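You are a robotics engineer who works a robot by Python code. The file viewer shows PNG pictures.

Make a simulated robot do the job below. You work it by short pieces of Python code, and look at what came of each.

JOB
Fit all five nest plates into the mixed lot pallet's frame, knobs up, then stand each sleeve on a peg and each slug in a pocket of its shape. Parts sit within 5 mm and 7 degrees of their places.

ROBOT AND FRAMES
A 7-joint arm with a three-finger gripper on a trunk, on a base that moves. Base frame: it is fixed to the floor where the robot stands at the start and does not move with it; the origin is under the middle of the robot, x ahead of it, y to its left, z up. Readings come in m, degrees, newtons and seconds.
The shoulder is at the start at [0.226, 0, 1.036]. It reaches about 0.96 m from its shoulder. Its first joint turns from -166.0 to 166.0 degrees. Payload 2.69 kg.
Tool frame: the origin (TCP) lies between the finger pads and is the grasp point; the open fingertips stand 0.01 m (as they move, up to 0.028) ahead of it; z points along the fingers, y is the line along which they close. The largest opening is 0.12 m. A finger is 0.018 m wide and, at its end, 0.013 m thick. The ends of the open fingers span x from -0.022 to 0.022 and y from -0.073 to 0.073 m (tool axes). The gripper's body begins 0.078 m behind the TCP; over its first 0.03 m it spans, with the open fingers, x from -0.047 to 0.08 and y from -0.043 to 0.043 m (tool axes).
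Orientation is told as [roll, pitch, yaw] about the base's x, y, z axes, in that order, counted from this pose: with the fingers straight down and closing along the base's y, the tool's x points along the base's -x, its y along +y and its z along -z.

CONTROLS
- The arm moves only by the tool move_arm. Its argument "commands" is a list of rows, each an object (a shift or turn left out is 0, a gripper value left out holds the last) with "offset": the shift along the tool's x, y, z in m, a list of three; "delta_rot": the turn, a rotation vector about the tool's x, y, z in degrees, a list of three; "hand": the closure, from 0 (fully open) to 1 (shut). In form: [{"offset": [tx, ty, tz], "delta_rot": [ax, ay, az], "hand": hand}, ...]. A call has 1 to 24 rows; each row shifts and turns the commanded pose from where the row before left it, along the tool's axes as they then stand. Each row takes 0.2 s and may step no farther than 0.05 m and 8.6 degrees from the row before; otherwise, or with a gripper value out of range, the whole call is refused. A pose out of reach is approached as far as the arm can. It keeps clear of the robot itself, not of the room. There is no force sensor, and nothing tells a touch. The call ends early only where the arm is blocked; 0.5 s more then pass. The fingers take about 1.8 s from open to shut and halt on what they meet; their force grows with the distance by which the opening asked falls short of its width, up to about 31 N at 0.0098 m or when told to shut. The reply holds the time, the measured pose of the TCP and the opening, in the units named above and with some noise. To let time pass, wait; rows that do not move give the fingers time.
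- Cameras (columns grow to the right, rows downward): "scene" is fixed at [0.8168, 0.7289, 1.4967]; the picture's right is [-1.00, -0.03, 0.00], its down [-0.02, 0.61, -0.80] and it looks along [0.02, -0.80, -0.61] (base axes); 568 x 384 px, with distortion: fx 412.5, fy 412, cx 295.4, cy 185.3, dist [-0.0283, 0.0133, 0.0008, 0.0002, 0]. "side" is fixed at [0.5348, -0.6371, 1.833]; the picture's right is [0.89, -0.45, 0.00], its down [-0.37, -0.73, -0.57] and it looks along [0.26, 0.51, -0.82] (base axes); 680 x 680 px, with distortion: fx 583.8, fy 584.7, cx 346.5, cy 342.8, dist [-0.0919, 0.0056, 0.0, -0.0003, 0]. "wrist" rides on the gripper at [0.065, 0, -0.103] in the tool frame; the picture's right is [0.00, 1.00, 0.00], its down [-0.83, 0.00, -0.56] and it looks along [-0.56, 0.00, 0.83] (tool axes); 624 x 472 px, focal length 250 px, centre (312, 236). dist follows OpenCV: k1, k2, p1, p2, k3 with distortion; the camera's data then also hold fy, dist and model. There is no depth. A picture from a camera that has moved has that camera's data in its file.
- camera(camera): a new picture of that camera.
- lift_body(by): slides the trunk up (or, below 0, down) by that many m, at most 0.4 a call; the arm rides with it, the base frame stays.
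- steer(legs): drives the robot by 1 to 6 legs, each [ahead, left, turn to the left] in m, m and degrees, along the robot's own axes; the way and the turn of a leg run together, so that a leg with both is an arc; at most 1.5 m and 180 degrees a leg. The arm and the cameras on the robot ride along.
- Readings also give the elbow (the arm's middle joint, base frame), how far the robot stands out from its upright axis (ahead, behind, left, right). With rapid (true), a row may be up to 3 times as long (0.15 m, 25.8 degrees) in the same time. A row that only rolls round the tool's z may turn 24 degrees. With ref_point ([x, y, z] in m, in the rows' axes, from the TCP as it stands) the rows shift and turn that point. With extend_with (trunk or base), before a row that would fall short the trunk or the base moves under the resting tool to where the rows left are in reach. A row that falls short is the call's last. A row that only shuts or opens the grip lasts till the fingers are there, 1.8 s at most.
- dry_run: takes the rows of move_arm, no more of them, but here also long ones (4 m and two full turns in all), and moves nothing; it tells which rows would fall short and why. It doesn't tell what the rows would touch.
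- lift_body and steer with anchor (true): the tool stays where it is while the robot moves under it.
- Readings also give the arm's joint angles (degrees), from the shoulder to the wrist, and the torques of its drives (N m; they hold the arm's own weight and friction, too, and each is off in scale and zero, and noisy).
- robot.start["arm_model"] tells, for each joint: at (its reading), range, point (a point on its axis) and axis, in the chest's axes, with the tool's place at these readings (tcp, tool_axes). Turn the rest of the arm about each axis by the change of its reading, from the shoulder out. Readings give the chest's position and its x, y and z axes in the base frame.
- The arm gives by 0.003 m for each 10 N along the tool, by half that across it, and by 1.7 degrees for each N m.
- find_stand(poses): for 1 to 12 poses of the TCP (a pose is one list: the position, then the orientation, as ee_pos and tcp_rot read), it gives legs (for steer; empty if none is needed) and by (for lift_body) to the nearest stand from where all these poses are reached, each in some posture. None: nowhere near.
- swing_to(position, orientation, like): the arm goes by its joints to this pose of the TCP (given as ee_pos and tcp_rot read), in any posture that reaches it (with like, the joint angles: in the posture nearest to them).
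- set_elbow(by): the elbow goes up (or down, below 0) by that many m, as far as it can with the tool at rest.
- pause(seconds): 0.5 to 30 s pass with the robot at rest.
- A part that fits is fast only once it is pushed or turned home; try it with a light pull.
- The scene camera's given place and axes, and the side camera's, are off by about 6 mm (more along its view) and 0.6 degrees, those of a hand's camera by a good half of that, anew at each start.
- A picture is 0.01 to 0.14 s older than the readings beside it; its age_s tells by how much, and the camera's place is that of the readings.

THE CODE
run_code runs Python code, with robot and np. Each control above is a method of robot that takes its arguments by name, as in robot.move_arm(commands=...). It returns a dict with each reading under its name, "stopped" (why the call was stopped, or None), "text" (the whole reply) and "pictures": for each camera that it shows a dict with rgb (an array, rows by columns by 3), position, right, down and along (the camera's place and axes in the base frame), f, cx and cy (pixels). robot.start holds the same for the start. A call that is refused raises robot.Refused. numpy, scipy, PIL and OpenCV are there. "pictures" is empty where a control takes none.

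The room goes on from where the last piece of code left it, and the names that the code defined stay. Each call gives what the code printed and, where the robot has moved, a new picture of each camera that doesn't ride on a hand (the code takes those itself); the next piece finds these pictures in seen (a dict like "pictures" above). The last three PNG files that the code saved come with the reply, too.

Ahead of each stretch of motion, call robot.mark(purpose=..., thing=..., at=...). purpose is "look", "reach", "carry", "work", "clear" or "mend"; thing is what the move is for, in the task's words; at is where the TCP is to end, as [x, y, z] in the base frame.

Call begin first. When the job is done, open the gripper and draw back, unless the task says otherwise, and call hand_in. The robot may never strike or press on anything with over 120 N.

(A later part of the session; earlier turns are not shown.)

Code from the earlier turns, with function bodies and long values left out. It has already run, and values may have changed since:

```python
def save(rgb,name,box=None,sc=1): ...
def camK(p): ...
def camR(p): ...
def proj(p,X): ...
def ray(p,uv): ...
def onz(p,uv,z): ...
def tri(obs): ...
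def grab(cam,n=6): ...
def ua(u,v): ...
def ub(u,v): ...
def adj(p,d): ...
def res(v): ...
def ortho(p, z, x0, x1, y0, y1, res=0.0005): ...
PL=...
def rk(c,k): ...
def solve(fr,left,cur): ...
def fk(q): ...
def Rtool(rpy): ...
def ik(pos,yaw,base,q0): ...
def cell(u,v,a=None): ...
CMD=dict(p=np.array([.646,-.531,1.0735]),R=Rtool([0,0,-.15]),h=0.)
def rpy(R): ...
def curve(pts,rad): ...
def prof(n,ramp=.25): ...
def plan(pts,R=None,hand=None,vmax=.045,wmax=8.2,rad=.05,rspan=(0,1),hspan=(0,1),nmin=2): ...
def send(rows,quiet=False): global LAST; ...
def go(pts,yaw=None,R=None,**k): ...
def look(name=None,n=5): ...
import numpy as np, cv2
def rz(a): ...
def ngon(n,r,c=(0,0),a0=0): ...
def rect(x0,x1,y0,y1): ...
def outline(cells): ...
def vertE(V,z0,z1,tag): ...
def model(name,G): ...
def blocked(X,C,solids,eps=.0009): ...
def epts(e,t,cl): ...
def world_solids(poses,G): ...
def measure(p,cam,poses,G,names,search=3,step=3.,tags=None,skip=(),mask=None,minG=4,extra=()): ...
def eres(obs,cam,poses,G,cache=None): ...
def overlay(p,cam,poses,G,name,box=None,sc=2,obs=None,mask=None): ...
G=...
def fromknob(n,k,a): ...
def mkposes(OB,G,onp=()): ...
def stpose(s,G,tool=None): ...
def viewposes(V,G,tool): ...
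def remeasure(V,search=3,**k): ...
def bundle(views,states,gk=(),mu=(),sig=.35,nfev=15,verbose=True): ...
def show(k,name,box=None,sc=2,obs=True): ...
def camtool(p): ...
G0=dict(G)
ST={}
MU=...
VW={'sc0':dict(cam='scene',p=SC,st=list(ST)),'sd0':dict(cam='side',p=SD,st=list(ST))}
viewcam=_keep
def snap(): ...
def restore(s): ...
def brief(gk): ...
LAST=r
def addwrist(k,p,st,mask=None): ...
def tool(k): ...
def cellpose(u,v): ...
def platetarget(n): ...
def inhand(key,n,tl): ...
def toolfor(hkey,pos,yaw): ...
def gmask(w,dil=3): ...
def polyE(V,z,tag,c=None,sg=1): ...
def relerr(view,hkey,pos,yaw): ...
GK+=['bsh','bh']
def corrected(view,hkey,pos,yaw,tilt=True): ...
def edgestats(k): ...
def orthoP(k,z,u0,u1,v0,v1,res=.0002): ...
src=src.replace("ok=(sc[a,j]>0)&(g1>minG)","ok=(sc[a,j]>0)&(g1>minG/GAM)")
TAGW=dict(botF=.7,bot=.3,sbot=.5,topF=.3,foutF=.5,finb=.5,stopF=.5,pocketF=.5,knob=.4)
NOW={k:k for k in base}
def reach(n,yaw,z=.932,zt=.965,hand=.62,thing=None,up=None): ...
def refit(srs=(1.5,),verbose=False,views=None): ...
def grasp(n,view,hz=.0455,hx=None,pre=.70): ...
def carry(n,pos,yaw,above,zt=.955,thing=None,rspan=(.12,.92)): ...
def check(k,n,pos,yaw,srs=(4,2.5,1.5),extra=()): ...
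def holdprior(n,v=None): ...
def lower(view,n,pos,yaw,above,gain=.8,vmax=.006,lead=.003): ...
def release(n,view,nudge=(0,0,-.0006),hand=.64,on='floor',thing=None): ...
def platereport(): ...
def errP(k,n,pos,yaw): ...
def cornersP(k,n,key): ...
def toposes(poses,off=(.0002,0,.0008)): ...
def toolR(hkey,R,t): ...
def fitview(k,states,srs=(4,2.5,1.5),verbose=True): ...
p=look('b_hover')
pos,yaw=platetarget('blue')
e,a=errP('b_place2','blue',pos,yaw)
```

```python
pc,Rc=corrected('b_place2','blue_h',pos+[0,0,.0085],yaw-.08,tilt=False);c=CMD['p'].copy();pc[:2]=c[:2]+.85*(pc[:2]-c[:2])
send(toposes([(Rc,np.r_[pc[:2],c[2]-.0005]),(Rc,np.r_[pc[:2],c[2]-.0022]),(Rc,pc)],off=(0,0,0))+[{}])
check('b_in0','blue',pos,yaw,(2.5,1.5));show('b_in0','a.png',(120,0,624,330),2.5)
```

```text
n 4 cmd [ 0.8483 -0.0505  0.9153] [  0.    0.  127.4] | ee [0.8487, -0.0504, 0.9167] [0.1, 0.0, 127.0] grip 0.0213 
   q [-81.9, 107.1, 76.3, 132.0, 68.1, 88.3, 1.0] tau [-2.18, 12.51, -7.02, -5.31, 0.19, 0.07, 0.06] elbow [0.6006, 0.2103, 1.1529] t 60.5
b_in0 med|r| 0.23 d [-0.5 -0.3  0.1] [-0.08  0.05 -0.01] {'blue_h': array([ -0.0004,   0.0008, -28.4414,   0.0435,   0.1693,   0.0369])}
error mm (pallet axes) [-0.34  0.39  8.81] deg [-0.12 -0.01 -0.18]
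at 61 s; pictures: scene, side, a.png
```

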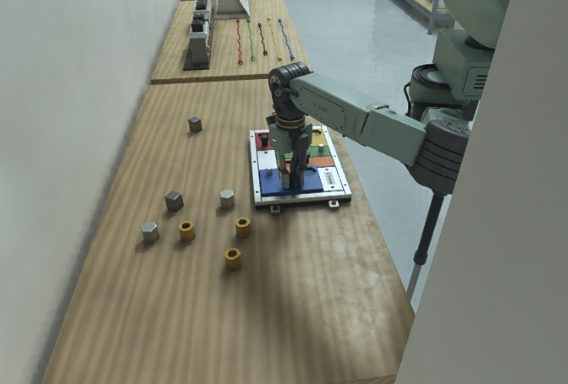

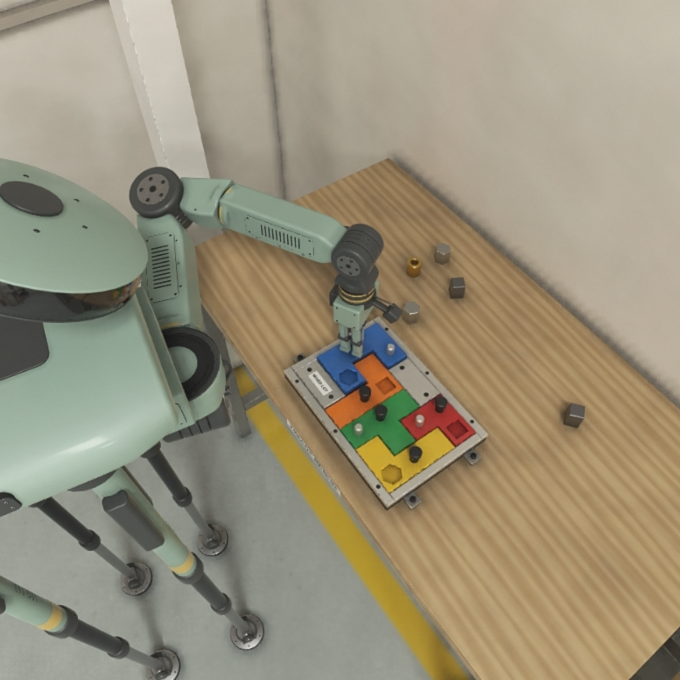

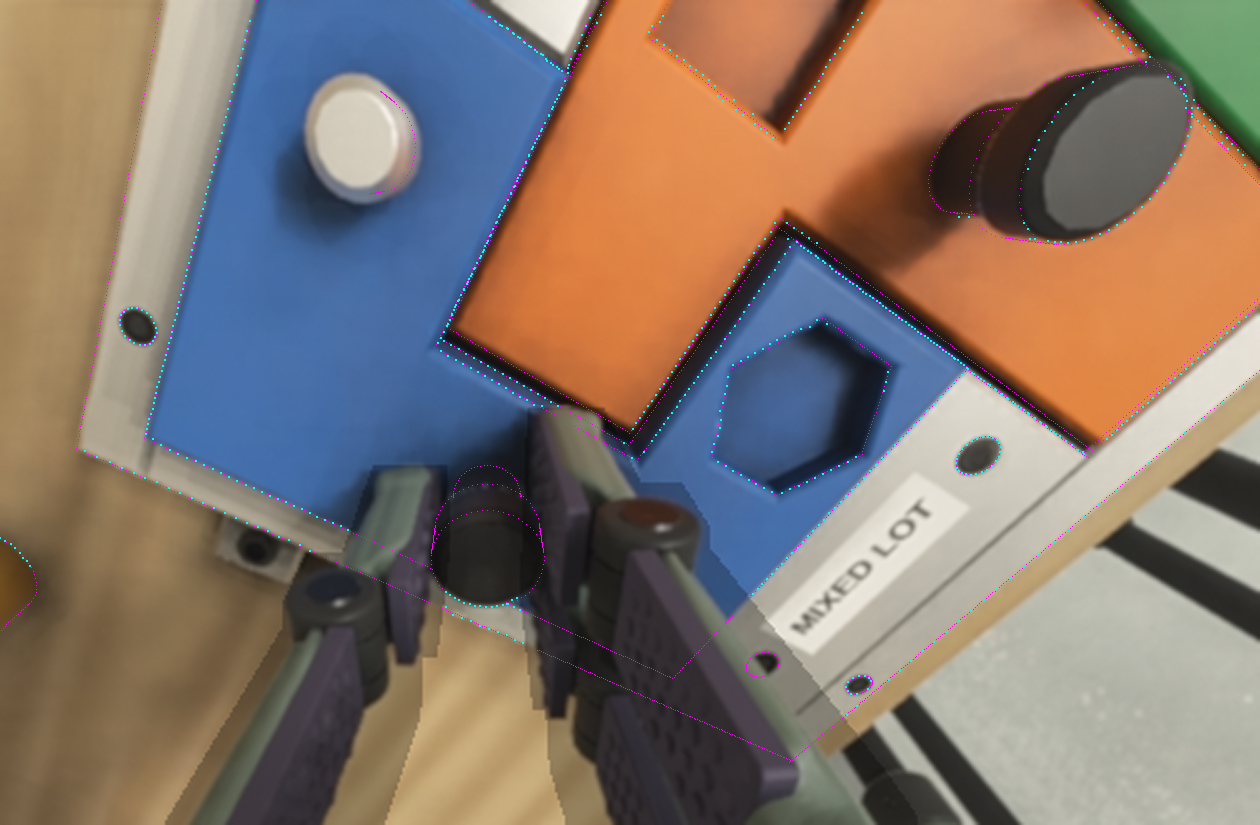

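```python
rows,P,_=plan([CMD['p']+[.0001,-.0001,-.0092]],vmax=.004);send(rows+[{}])
check('b_in','blue',pos,yaw,(2.5,1.5));show('b_in','a.png',(120,0,624,330),2.5,obs=False)
```

```text
n 4 cmd [ 0.8484 -0.0506  0.9061] [  0.    0.  127.4] | ee [0.8479, -0.0506, 0.9081] [0.0, 0.3, 127.1] grip 0.0213 
   q [-82.0, 106.6, 77.5, 132.6, 69.4, 87.5, 0.7] tau [-2.28, 13.05, -5.08, -5.62, 0.6, 0.86, 0.05] elbow [0.5994, 0.2144, 1.1465] t 61.6
b_in med|r| 0.24 d [ 0.5 -0.   0.1] [-0.03  0.1   0.  ] {'blue_h': array([ -0.0004,   0.0007, -28.3157,   0.0435,   0.1245,   0.0061])}
error mm (pallet axes) [0.39 0.89 0.21] deg [-0.16 -0.12  0.08]
at 62 s; pictures: scene, side, a.png
```

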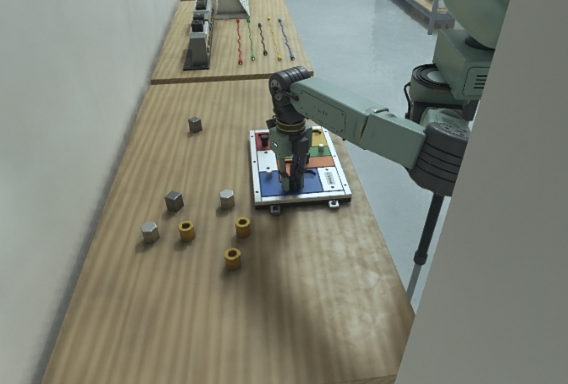

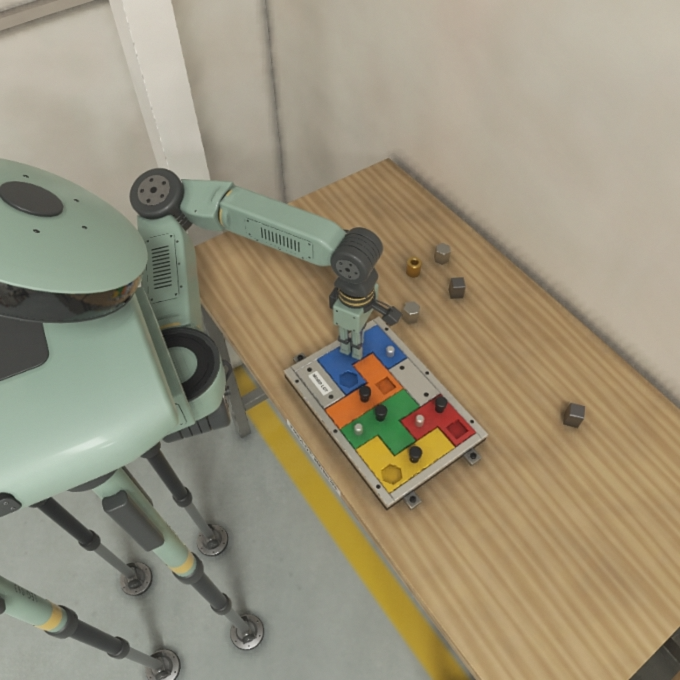

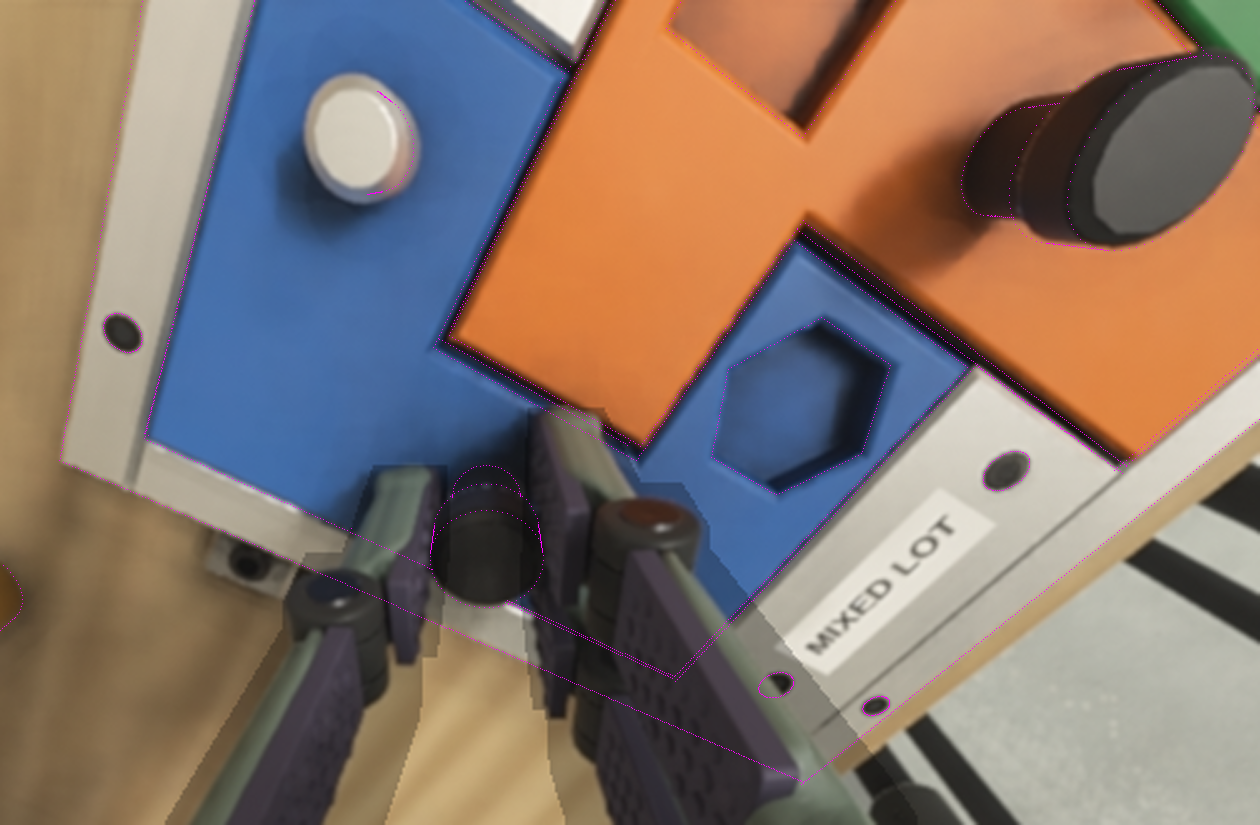

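```python
release('blue','b_in',None,hand=.64)
src=src.replace("E+=[('s',np.r_[c,tp],(G['pr'],G['ph']-.003),'pegs'),('c',np.r_[c,tp],G['pr'],'pegb')];S.append((ngon(20,G['pr'],c),tp,tp+G['ph']))",
 "E+=[('s',np.r_[c,tp],(G['pr'],G['ph']-G['pc']),'pegs'),('c',np.r_[c,tp],G['pr'],'pegb'),('c',np.r_[c,tp+G['ph']],G['pt'],'pegt'),('c',np.r_[c,tp+G['ph']-G['pc']],G['pr'],'pegsh')];S+=[(ngon(20,G['pr'],c),tp,tp+G['ph']-G['pc']),(ngon(20,G['pt'],c),tp,tp+G['ph'])]")
exec(src);G.update(pr=.0075,pt=.006,pc=.0025,ph=.020);G0.update(pr=.0075,pt=.006,pc=.0025,ph=.020);GK+=['pr','pt','pc','ph','ks']
SKIP=('stemb','knobb','foutb');TAGW.update(pegt=.5,pegsh=.5,pegb=.5)
for k in('o_in','o_in2','o_in3'): VW.pop(k,None)
refit((2,1.5));print({k:round(G[k]*1000,2) for k in GK});platereport()
show('o_place','a.png',(60,0,400,200),4)
V=VW['g_in'];cam,tl=viewcam(V,MU);R,t=stpose(ST['yellow_f'],G)
im=cv2.resize(np.clip(V['p']['rgb'],0,255).astype(np.uint8)[115:205,65:165],None,fx=10,fy=10,interpolation=cv2.INTER_CUBIC)
for d,col in((.006,(255,0,0)),(.008,(0,255,0)),(.010,(0,0,255))):
    X=np.c_[ngon(6,G['phex']/3**.5,(0,.05),30),np.full(6,G['tp']-d)]@R.T+t
    cv2.polylines(im,[np.round((proj(cam,X)-[65,115]+.5)*10).astype(np.int32)],True,col,1)
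save(im,'b.png');show('b_place','c.png',(0,0,312,330),3.5)
```

```text
n 1 cmd [ 0.8484 -0.0506  0.9061] [  0.    0.  127.4] | ee [0.8483, -0.0485, 0.9069] [0.0, 0.2, 127.1] grip 0.0437 
   q [-82.1, 106.5, 77.7, 132.7, 69.6, 87.5, 0.8] tau [-1.54, 12.82, -6.82, -5.05, 0.08, 0.11, -0.01] elbow [0.5999, 0.2128, 1.1455] t 62.4
blue_rel med|r| 0.28 d [ 0.4 -0.5  0.4] [-0.05  0.07  0.03] {'blue_f': array([ 0.8479, -0.0504, 98.8241])}
{'g': 0.65, 'tp': 11.73, 'kh': 28.34, 'kr': 11.13, 'psq': 29.82, 'phex': 33.79, 'sh': 32.92, 'sr': 15.99, 'si': 8.41, 'hw': 32.03, 'hh': 35.81, 'qw': 27.91, 'qh': 39.89, 'fg': 0.52, 'bg': 0.42, 'fw': 16.12, 'scu': 108.53, 'scv': 129.97, 'scr': 3.78, 'zt': 848.81, 'zf': 864.5, 'cp': 1.46, 'cb': 0.5, 'cq': 1.22, 'cf': 1.57, 'cs': 1.52, 'bsv': 37.0, 'bsr': 4.8, 'fh': 9.9, 'bsh': 2.26, 'bh': 1.97, 'pr': 7.96, 'pt': 5.97, 'pc': 2.93, 'ph': 19.93, 'ks': 8.74}
orange [-0.37 -1.03] -0.58
yellow [-1.19 -0.75] -0.22
green [-0.57 -0.53] -0.03
blue [0. 1.] 0.14
red [ 0.21 -0.71] 0.22
at 62 s; pictures: scene, side, a.png, b.png, c.png
```

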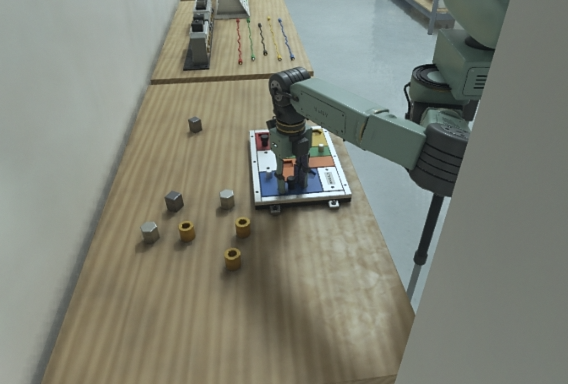

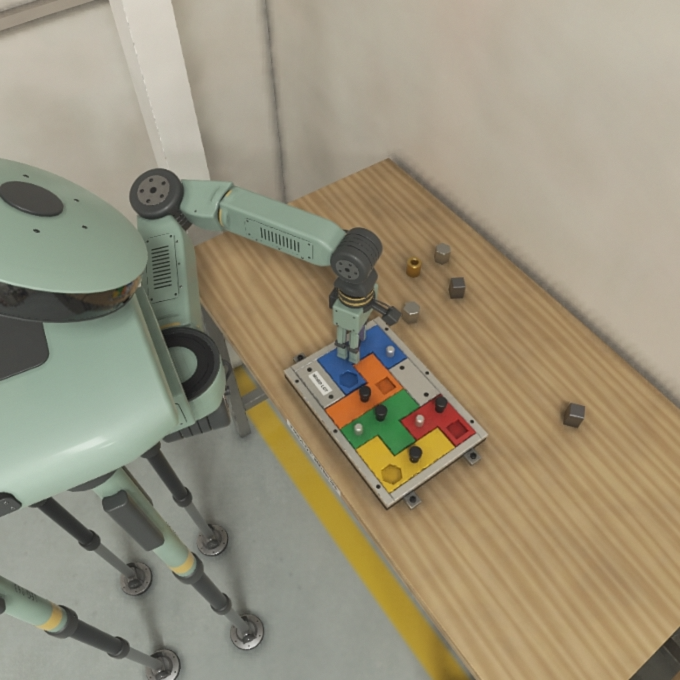

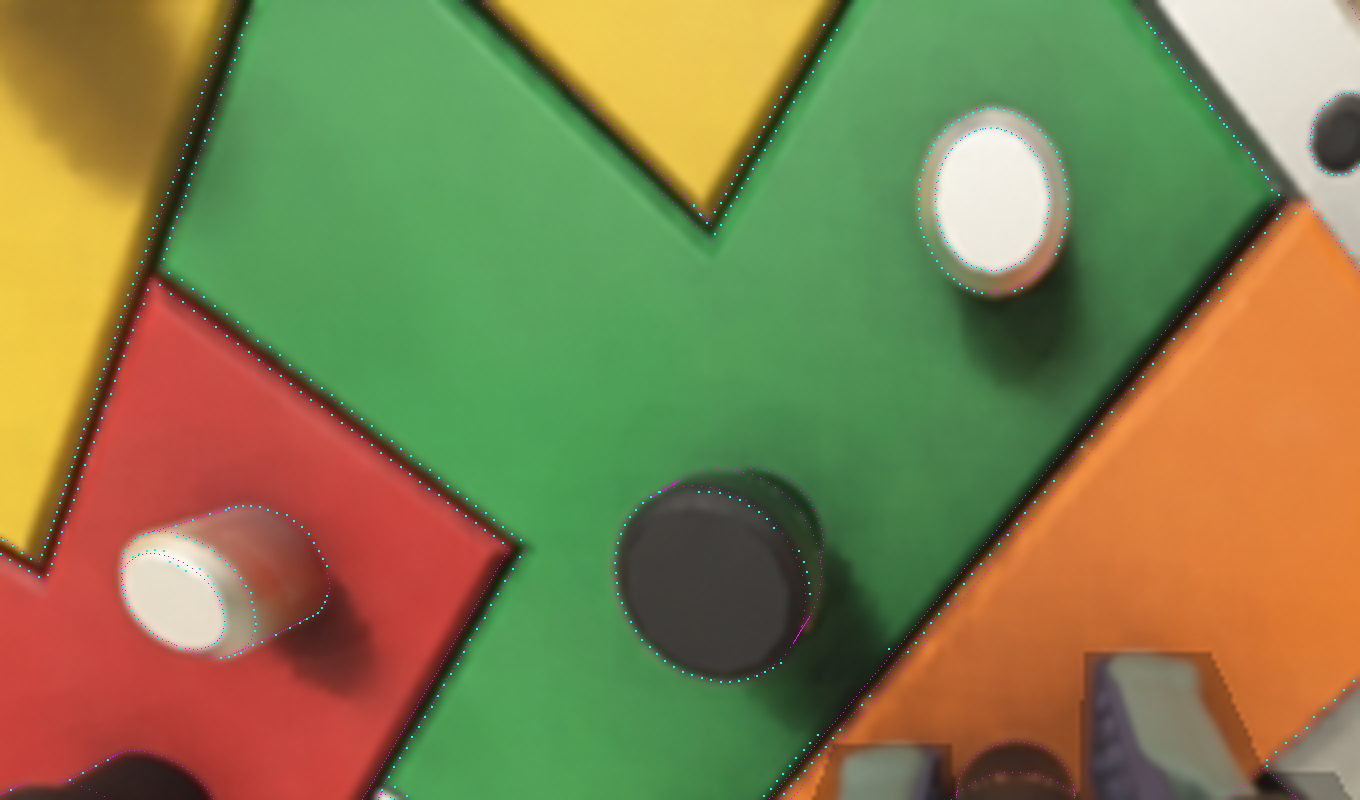

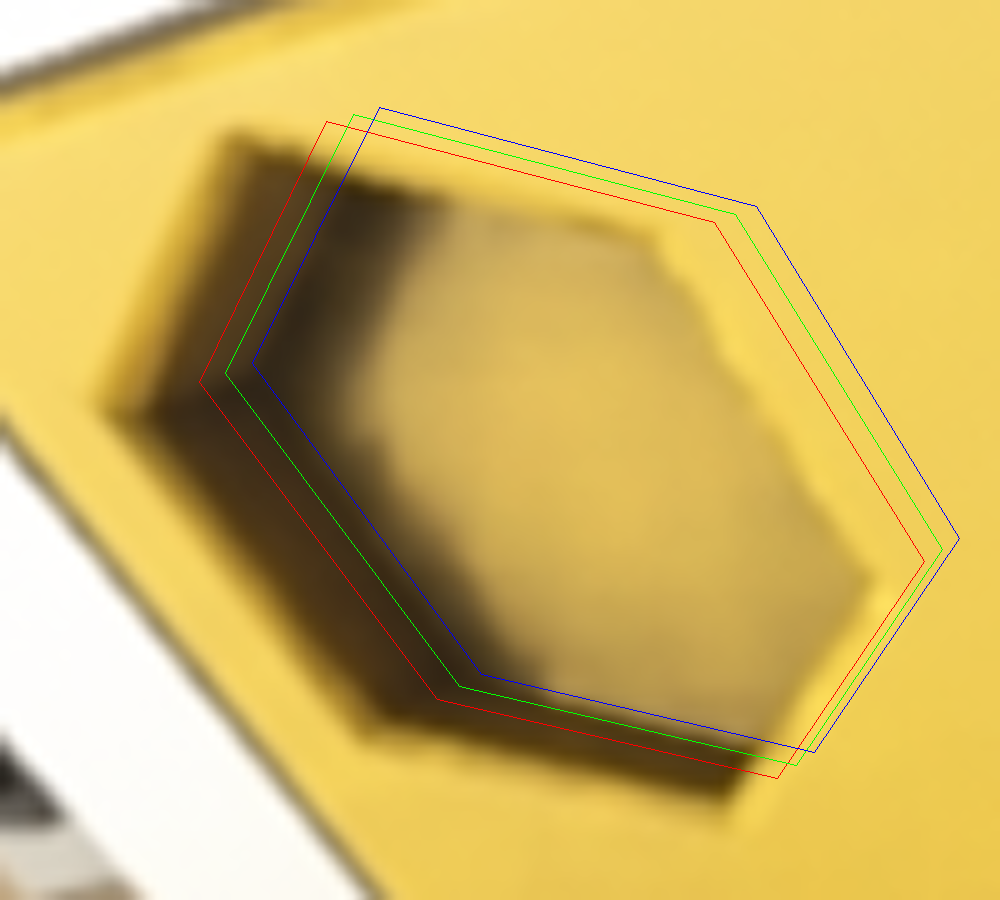

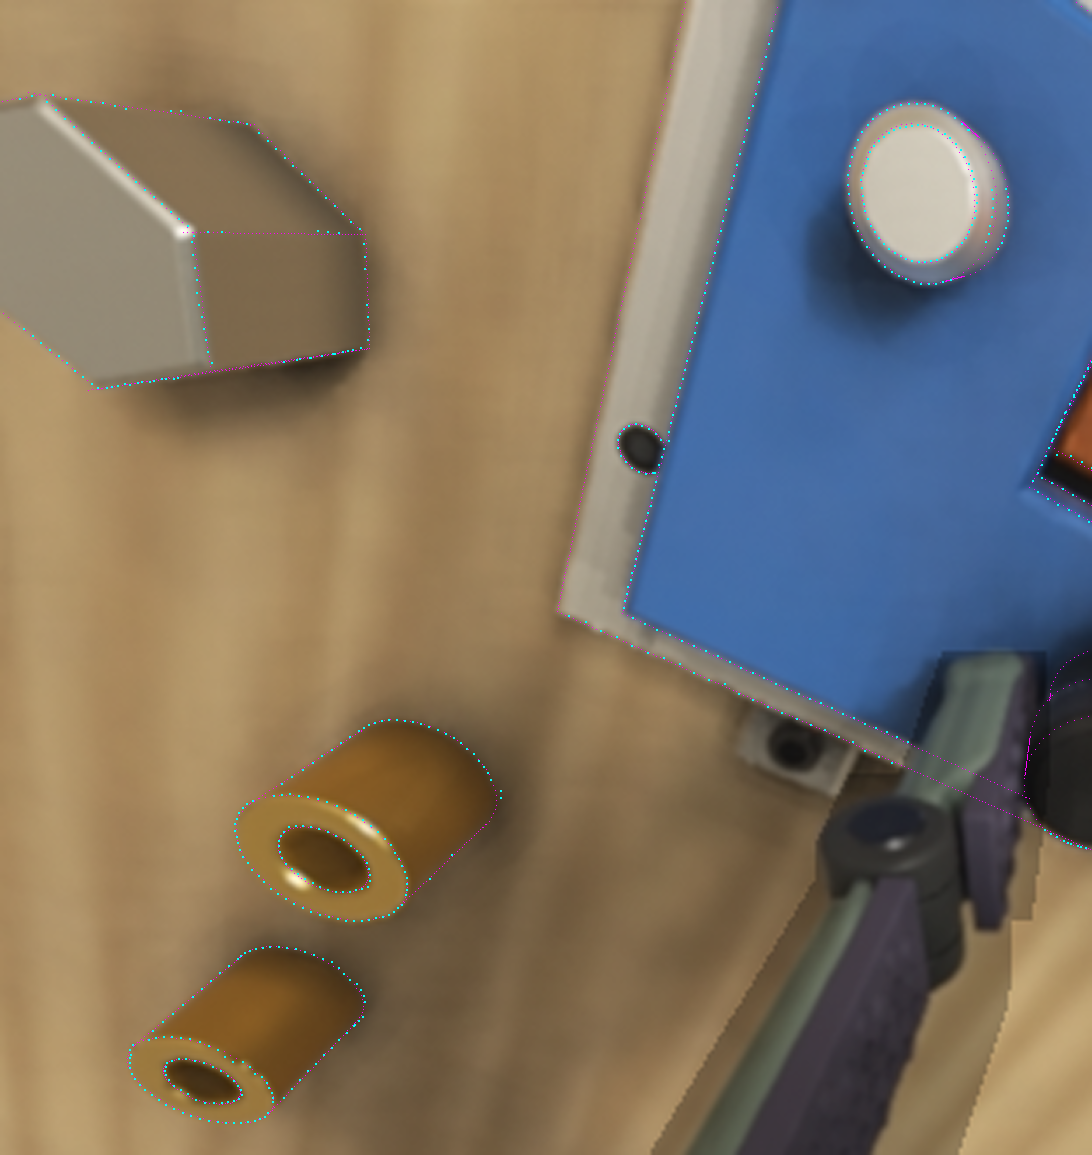

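```python
G['pd']=.009
reach('sleeve_1',118,z=.924,zt=.955,hand=.54,thing='sleeve')
def hoverlook(n):
    k=n+'_hover';p=look(k);addwrist(k,p,list(NOW.values()),gmask(LAST['grip_width']));old=ST[NOW[n]]['v'].copy();fitview(k,[NOW[n]],(4,2.5,1.5));print('change',ST[NOW[n]]['v']-old);show(k,'a.png',obs=False);return k
hoverlook('sleeve_1')
```

```text
every row is in reach
n 8 cmd [0.9503 0.0805 0.924 ] [  0.   0. 118.] | ee [0.9501, 0.0814, 0.9263] [-0.1, 0.0, 118.2] grip 0.0552 
   q [-79.5, 102.8, 81.0, 105.4, 75.3, 95.0, 34.1] tau [-1.87, 17.84, -8.87, -3.77, 0.22, 0.08, -0.05] elbow [0.6171, 0.2191, 1.1186] t 64.3
sleeve_1_hover med|r| 0.26 d [-0.4  0.1  0.1] [-0.18  0.1  -0.08] {'sleeve_1': array([0.9503, 0.0805, 0.3189])}
change [-0.      0.0001  2.3459]
at 64 s; pictures: scene, side, a.png
```

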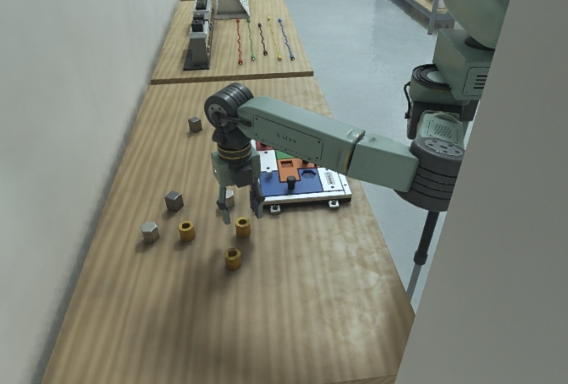

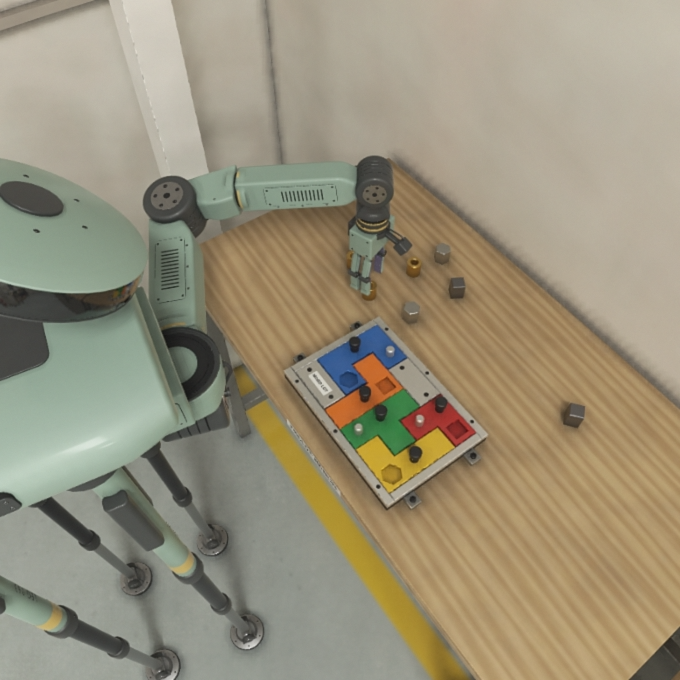

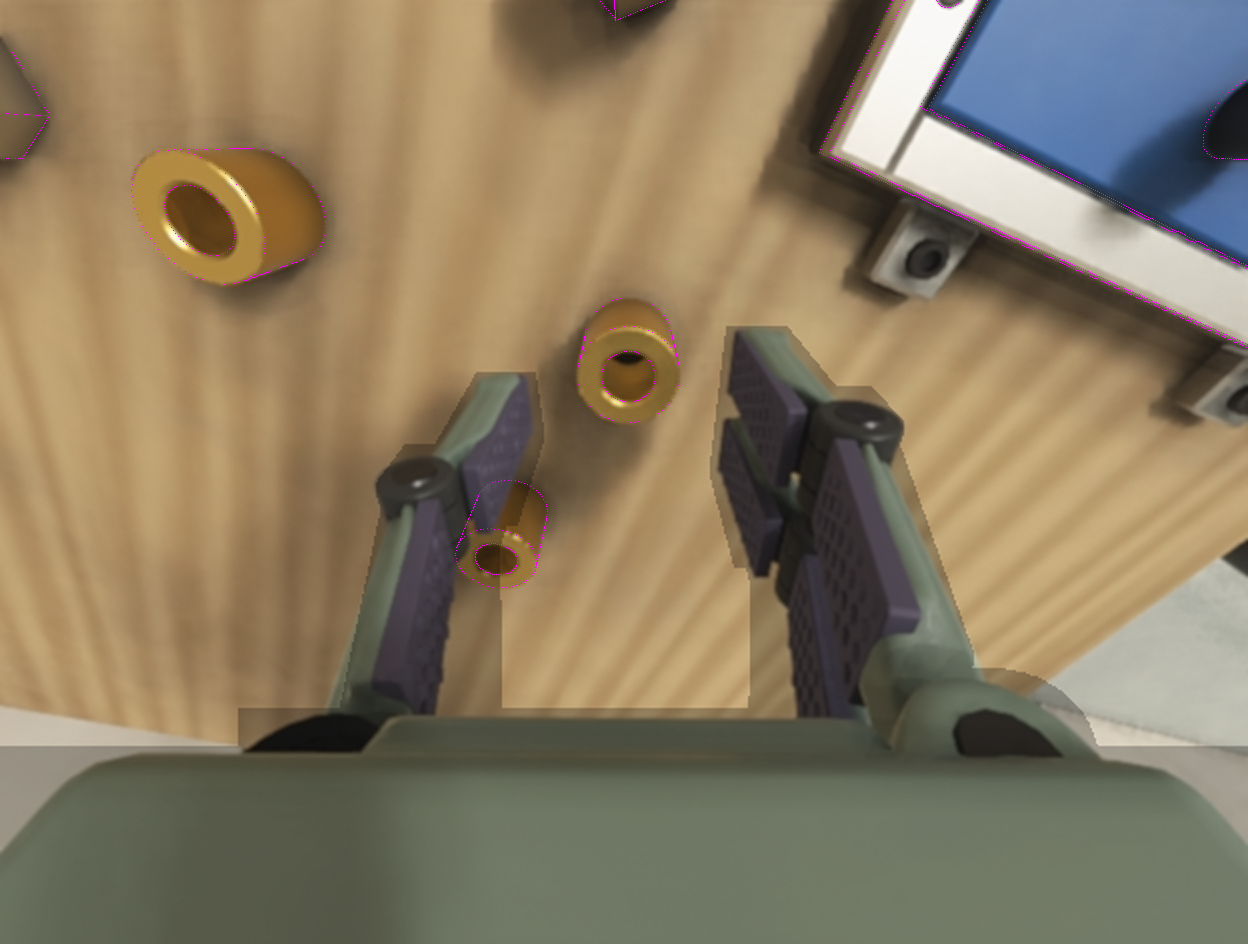

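```python
def feat(plate,f):
    c=[k for k,v in PL[plate]['feat'].items() if v==f][0];R,t=stpose(ST[NOW[plate]],G)
    return t+R@[c[0]*G['P'],c[1]*G['P'],G['tp']-(0 if f=='peg' else G['pd'])],ST[NOW[plate]]['v'][2]
HX=np.array([-.0015,.0004])
grasp('sleeve_1','sleeve_1_hover',hz=.0425,hx=HX,pre=.61);holdprior('sleeve_1');show('sleeve_1_grip','b.png',(220,110,420,300),5)
assert .028<LAST['grip_width']<.035
pos,_=feat('blue','peg');yaw=110+ST['sleeve_1_h']['v'][2]
carry('sleeve_1',pos,yaw,.023,.96,thing='sleeve')
check('s1_place','sleeve_1',pos,yaw,extra=['blue_f']);print(errP('s1_place','sleeve_1',feat('blue','peg')[0],yaw));show('s1_place','a.png')
```

```text
shift [ 0.0011 -0.0025 -0.035 ]
n 4 cmd [0.9514 0.078  0.889 ] [  0.   0. 118.] | ee [0.9508, 0.0782, 0.8891] [-0.1, -0.1, 117.7] grip 0.0321 
   q [-79.4, 100.3, 84.3, 107.2, 78.5, 92.3, 33.5] tau [-1.52, 17.32, -8.53, -3.56, 0.02, 0.27, 0.03] elbow [0.6197, 0.2231, 1.1049] t 65.9
sleeve_1_grip med|r| 0.22 d [-0.   0.4  0.9] [-0.07 -0.04 -0.08] {'sleeve_1_g': array([0.9501, 0.0806, 5.2152])}
{'n': 'sleeve_1', 'on': 'hand', 'v': array([  -0.0018,    0.0003, -112.4482,    0.0415,    0.    ,    0.    ])}
tool target [ 0.9056 -0.0937  0.9177] [  0.   0. 110.]
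n 9 cmd [ 0.9056 -0.0937  0.9407] [  0.   0. 110.] | ee [0.905, -0.0965, 0.9413] [-0.2, 0.0, 110.1] grip 0.0321 
   q [-68.4, 107.9, 76.7, 121.8, 68.1, 91.3, 14.0] tau [-1.9, 14.29, -8.31, -5.34, 0.11, 0.06, 0.05] elbow [0.6755, 0.1853, 1.1542] t 67.9
s1_place med|r| 0.26 d [-0.   0.5 -0.5] [-0.06  0.04 -0.02] {'sleeve_1_h': array([  -0.0017,    0.0002, -112.4483,    0.0414,    0.0053,   -0.0382]), 'blue_f': array([ 0.8477, -0.0505, 98.6797])}
error mm (pallet axes) [ 0.11 -1.79 22.82] deg [ 0.04 -0.15  0.07]
(array([ 0.1634, -1.5137, 22.8175]), array([ 0.0352, -0.1549,  0.0674]))
at 68 s; pictures: scene, side, b.png, a.png
```

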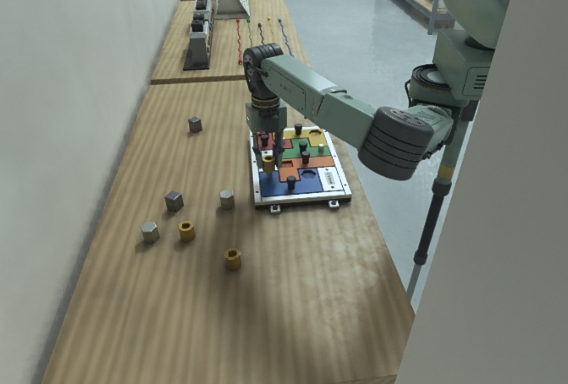

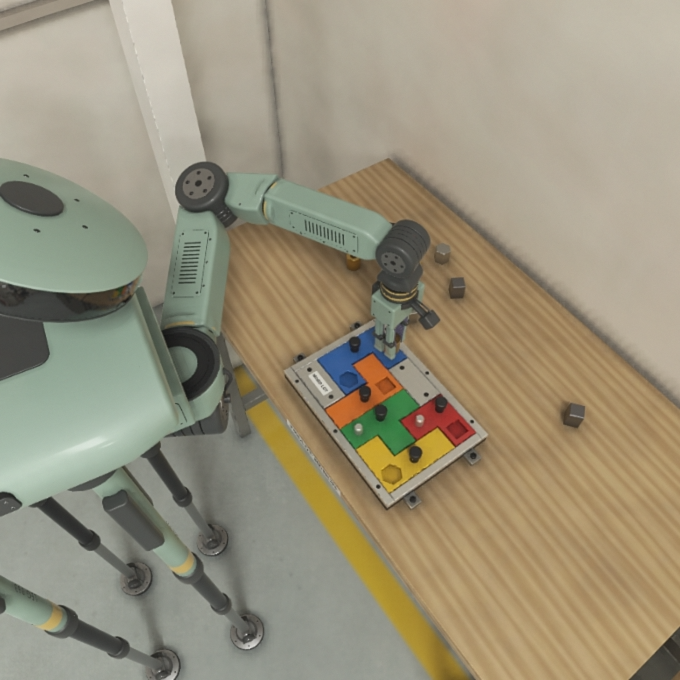

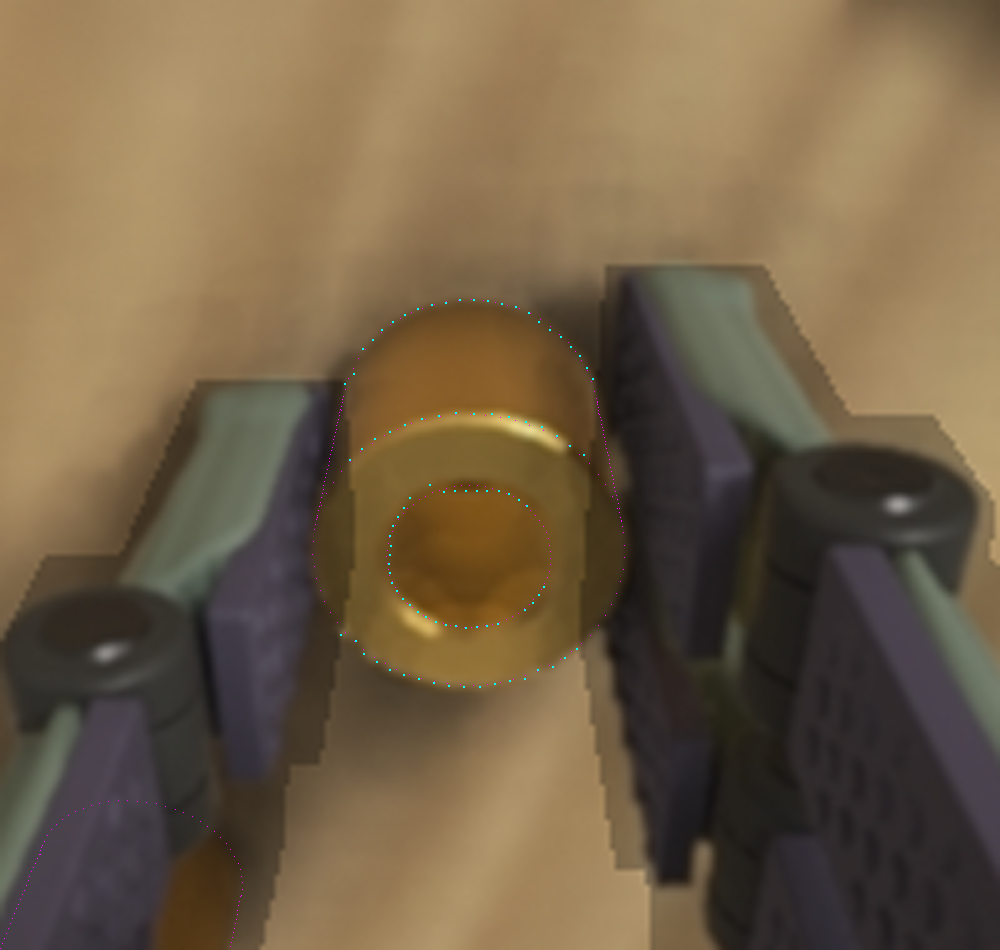

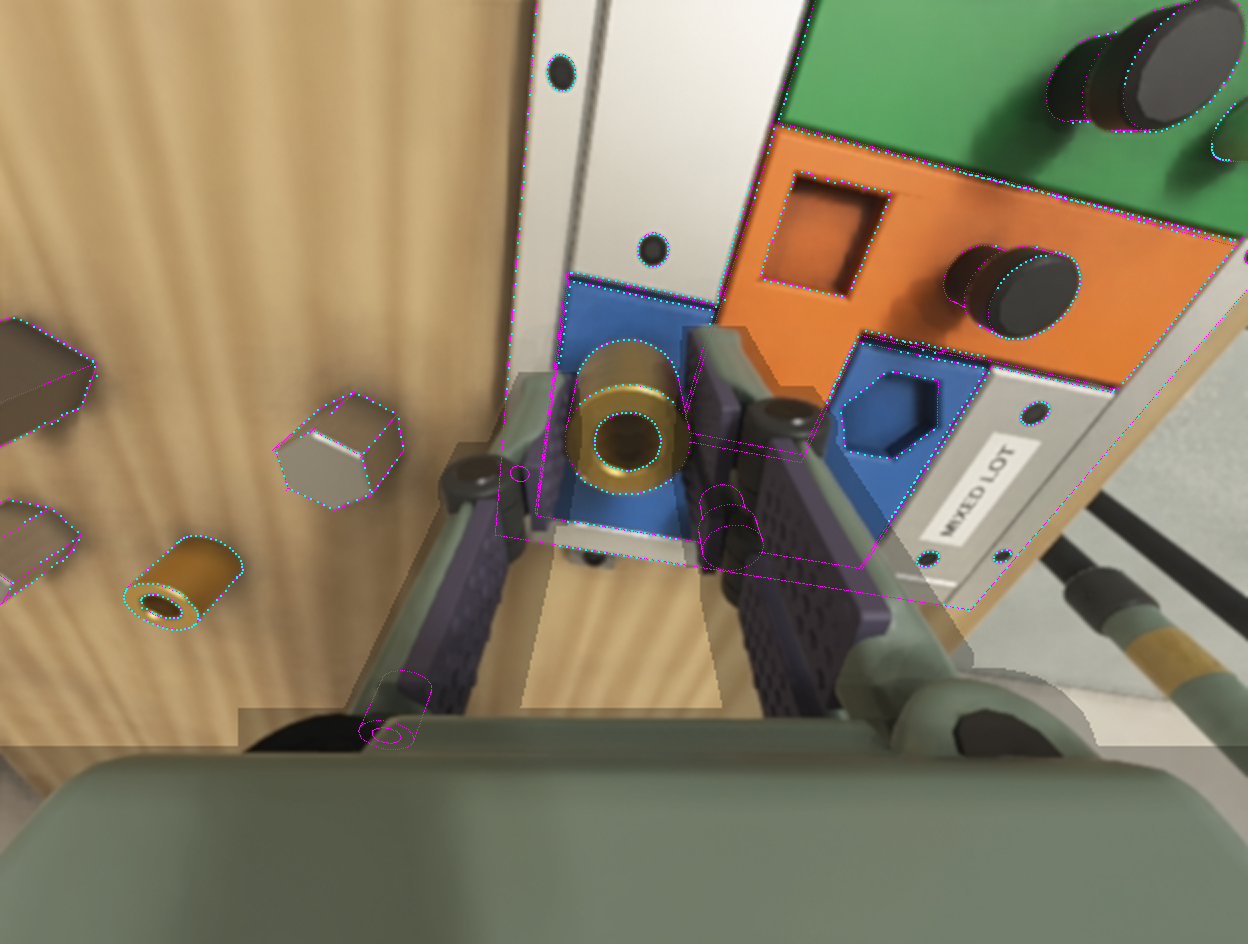

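```python
def lower2(view,n,pos,yaw,above,gain=.8,step=.0025):
    pc,Rc=corrected(view,n+'_h',pos+[0,0,above],yaw,tilt=False);c=CMD['p'].copy();pc[:2]=c[:2]+gain*(pc[:2]-c[:2])
    dz=c[2]-pc[2];m=max(1,int(np.ceil((dz-.001)/step)))
    zs=[c[2]-min(.001,dz/2)]+list(np.linspace(c[2]-min(.001,dz/2),pc[2],m+1)[1:])
    send(toposes([(Rc,np.r_[pc[:2],z]) for z in zs],off=(0,0,0))+[{}])
pos,_=feat('blue','peg')
lower2('s1_place','sleeve_1',pos,yaw,.0185,gain=.7,step=.004)
check('s1_place2','sleeve_1',pos,yaw,(2.5,1.5));e,a=errP('s1_place2','sleeve_1',pos,yaw)
if np.hypot(*e[:2])<.7:
    lower2('s1_place2','sleeve_1',pos,yaw+a[2],.010,gain=.5,step=.004)
    check('s1_in0','sleeve_1',pos,yaw,(2.5,1.5));show('s1_in0','a.png',(200,80,450,300),4)
```

```text
n 3 cmd [ 0.9053 -0.0927  0.9364] [  0.     0.   109.93] | ee [0.9048, -0.0935, 0.9364] [-0.2, 0.0, 110.2] grip 0.0321 
   q [-68.7, 107.5, 77.1, 122.0, 68.5, 91.2, 14.3] tau [-1.0, 14.3, -8.07, -5.4, 0.19, 0.07, -0.04] elbow [0.676, 0.1876, 1.1527] t 68.5
s1_place2 med|r| 0.26 d [0.5 0.4 0.8] [-0.06 -0.02 -0.  ] {'sleeve_1_h': array([  -0.0017,    0.0002, -112.4483,    0.0414,    0.0037,   -0.0413])}
error mm (pallet axes) [ 0.72  0.96 19.69] deg [ 0.03 -0.14  0.1 ]
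at 69 s; pictures: scene, side
```

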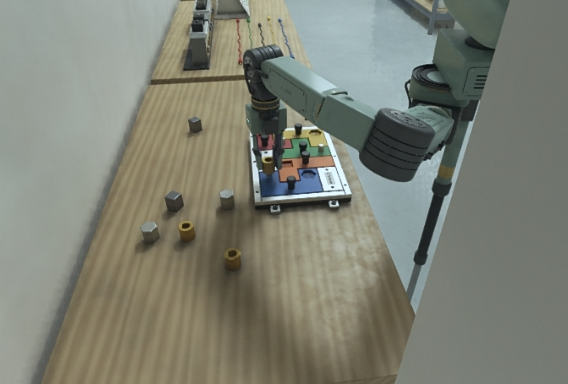

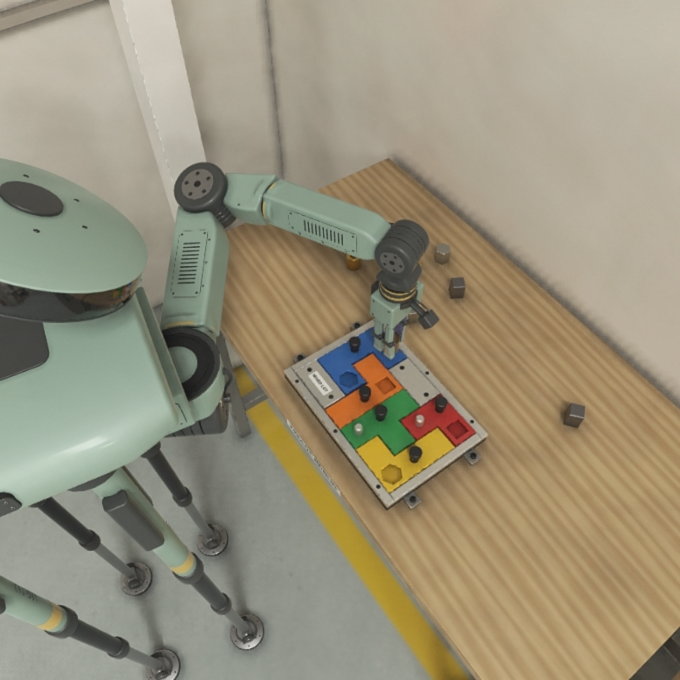

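```python
lower2('s1_place2','sleeve_1',pos,yaw+a[2],.012,gain=.7,step=.003)
check('s1_in0','sleeve_1',pos,yaw,(2.5,1.5));show('s1_in0','a.png',(200,80,450,300),4)
```

```text
n 5 cmd [ 0.9049 -0.0934  0.9287] [  0.     0.   109.93] | ee [0.9057, -0.0933, 0.9299] [-0.2, 0.0, 110.2] grip 0.0321 
   q [-68.6, 107.1, 78.0, 122.4, 69.5, 90.5, 14.1] tau [-1.44, 14.06, -8.03, -5.33, 0.19, 0.09, 0.05] elbow [0.6746, 0.1846, 1.1475] t 69.6
s1_in0 med|r| 0.30 d [-0.1  0.  -0.2] [-0.07  0.01 -0.01] {'sleeve_1_h': array([  -0.0017,    0.0002, -112.4483,    0.0414,    0.0029,   -0.04  ])}
error mm (pallet axes) [ 1.12  0.65 11.77] deg [ 0.04 -0.2   0.1 ]
at 70 s; pictures: scene, side, a.png
```

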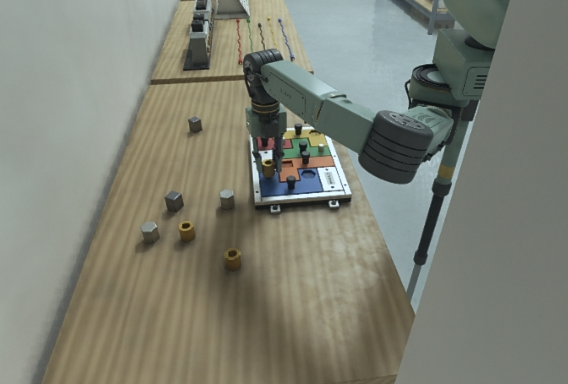

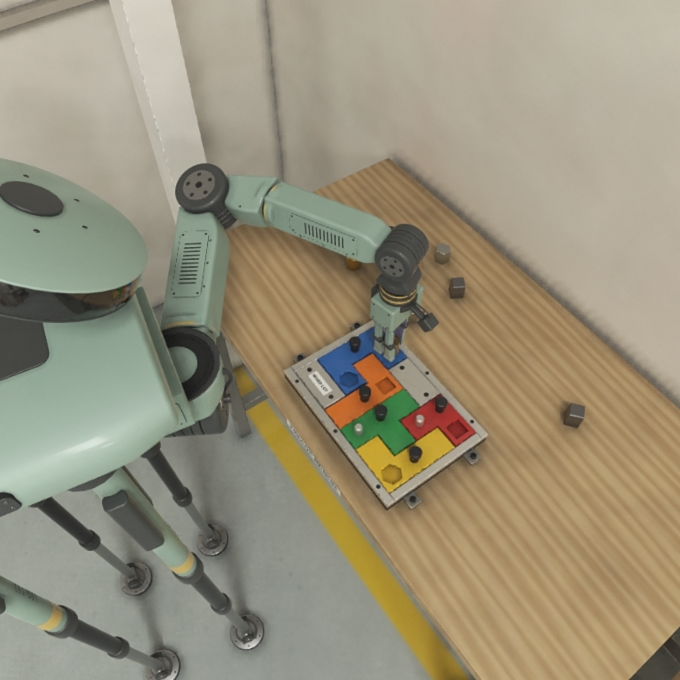

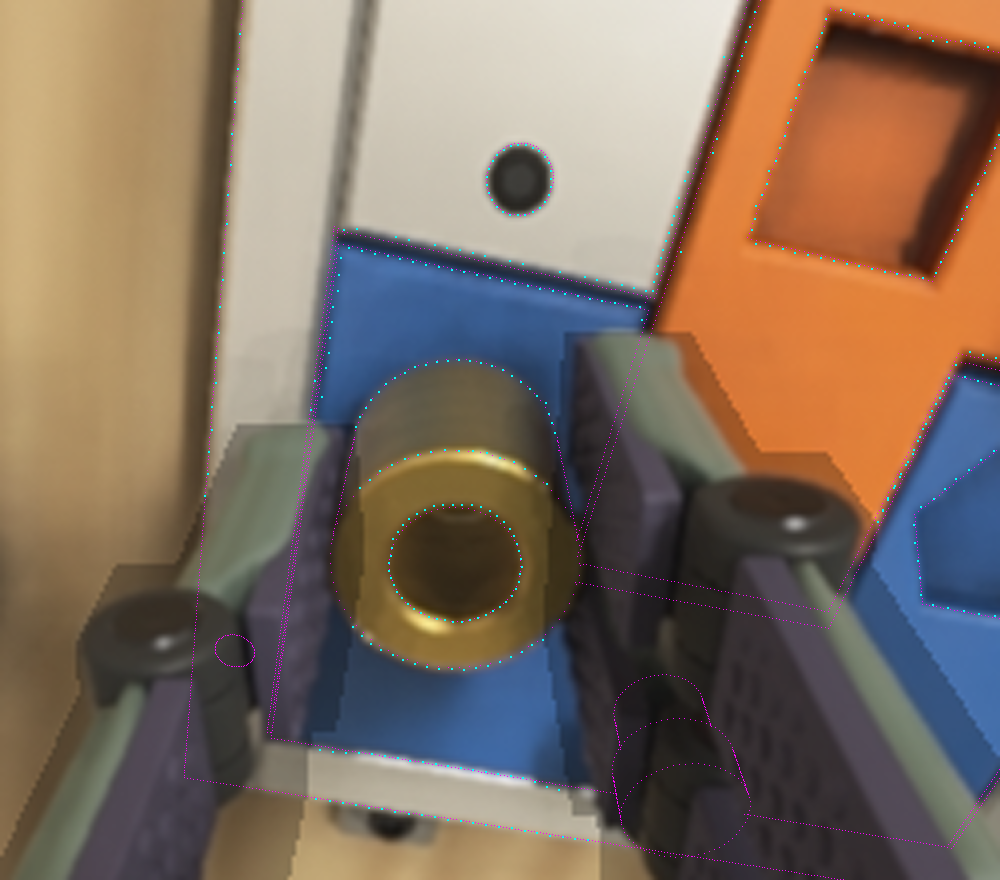

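```python
lower2('s1_in0','sleeve_1',pos,yaw+a[2],-.0003,gain=.6,step=.005)
check('s1_in','sleeve_1',pos,yaw,(2.5,1.5),extra=['blue_f']);e,a=errP('s1_in','sleeve_1',feat('blue','peg')[0],yaw);print(e,a)
if abs(e[2])<1.2:
    release('sleeve_1','s1_in',None,hand=.61,on='plate',thing='sleeve');print((ST['sleeve_1_f']['v'][:2]-feat('blue','peg')[0][:2])*1000)
    show('sleeve_1_rel','b.png',(200,80,450,300),4,obs=False)
```

```text
n 5 cmd [ 0.9043 -0.0939  0.9166] [  0.     0.   109.93] | ee [0.904, -0.0952, 0.9188] [-0.2, 0.0, 110.1] grip 0.0321 
   q [-68.6, 106.4, 79.2, 123.4, 70.6, 89.6, 13.5] tau [-1.98, 14.06, -7.56, -4.5, 0.05, 0.15, -0.04] elbow [0.676, 0.1857, 1.1429] t 70.9
s1_in med|r| 0.24 d [ 0.2  0.4 -0.4] [-0.01 -0.02  0.01] {'sleeve_1_h': array([  -0.0017,    0.0003, -112.4484,    0.0414,    0.0097,   -0.0399]), 'blue_f': array([ 0.8468, -0.0508, 98.6231])}
error mm (pallet axes) [-0.78 -0.27  0.53] deg [ 0.06 -0.19  0.07]
[ 0.23   -0.0125  0.5304] [ 0.0622 -0.1938  0.0658]
n 1 cmd [ 0.9043 -0.0939  0.9166] [  0.     0.   109.93] | ee [0.9037, -0.0952, 0.9188] [-0.2, 0.0, 110.1] grip 0.0471 
   q [-68.6, 106.4, 79.2, 123.5, 70.6, 89.5, 13.5] tau [-1.56, 14.3, -7.55, -4.9, 0.11, 0.14, -0.01] elbow [0.6762, 0.1869, 1.1446] t 71.7
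sleeve_1_rel med|r| 0.24 d [ 0.2  0.6 -0.3] [ 0.01 -0.02  0.07] {'sleeve_1_f': array([  0.9035,  -0.0927, -14.0413])}
[-0.2964  0.0822]
at 72 s; pictures: scene, side, b.png
```

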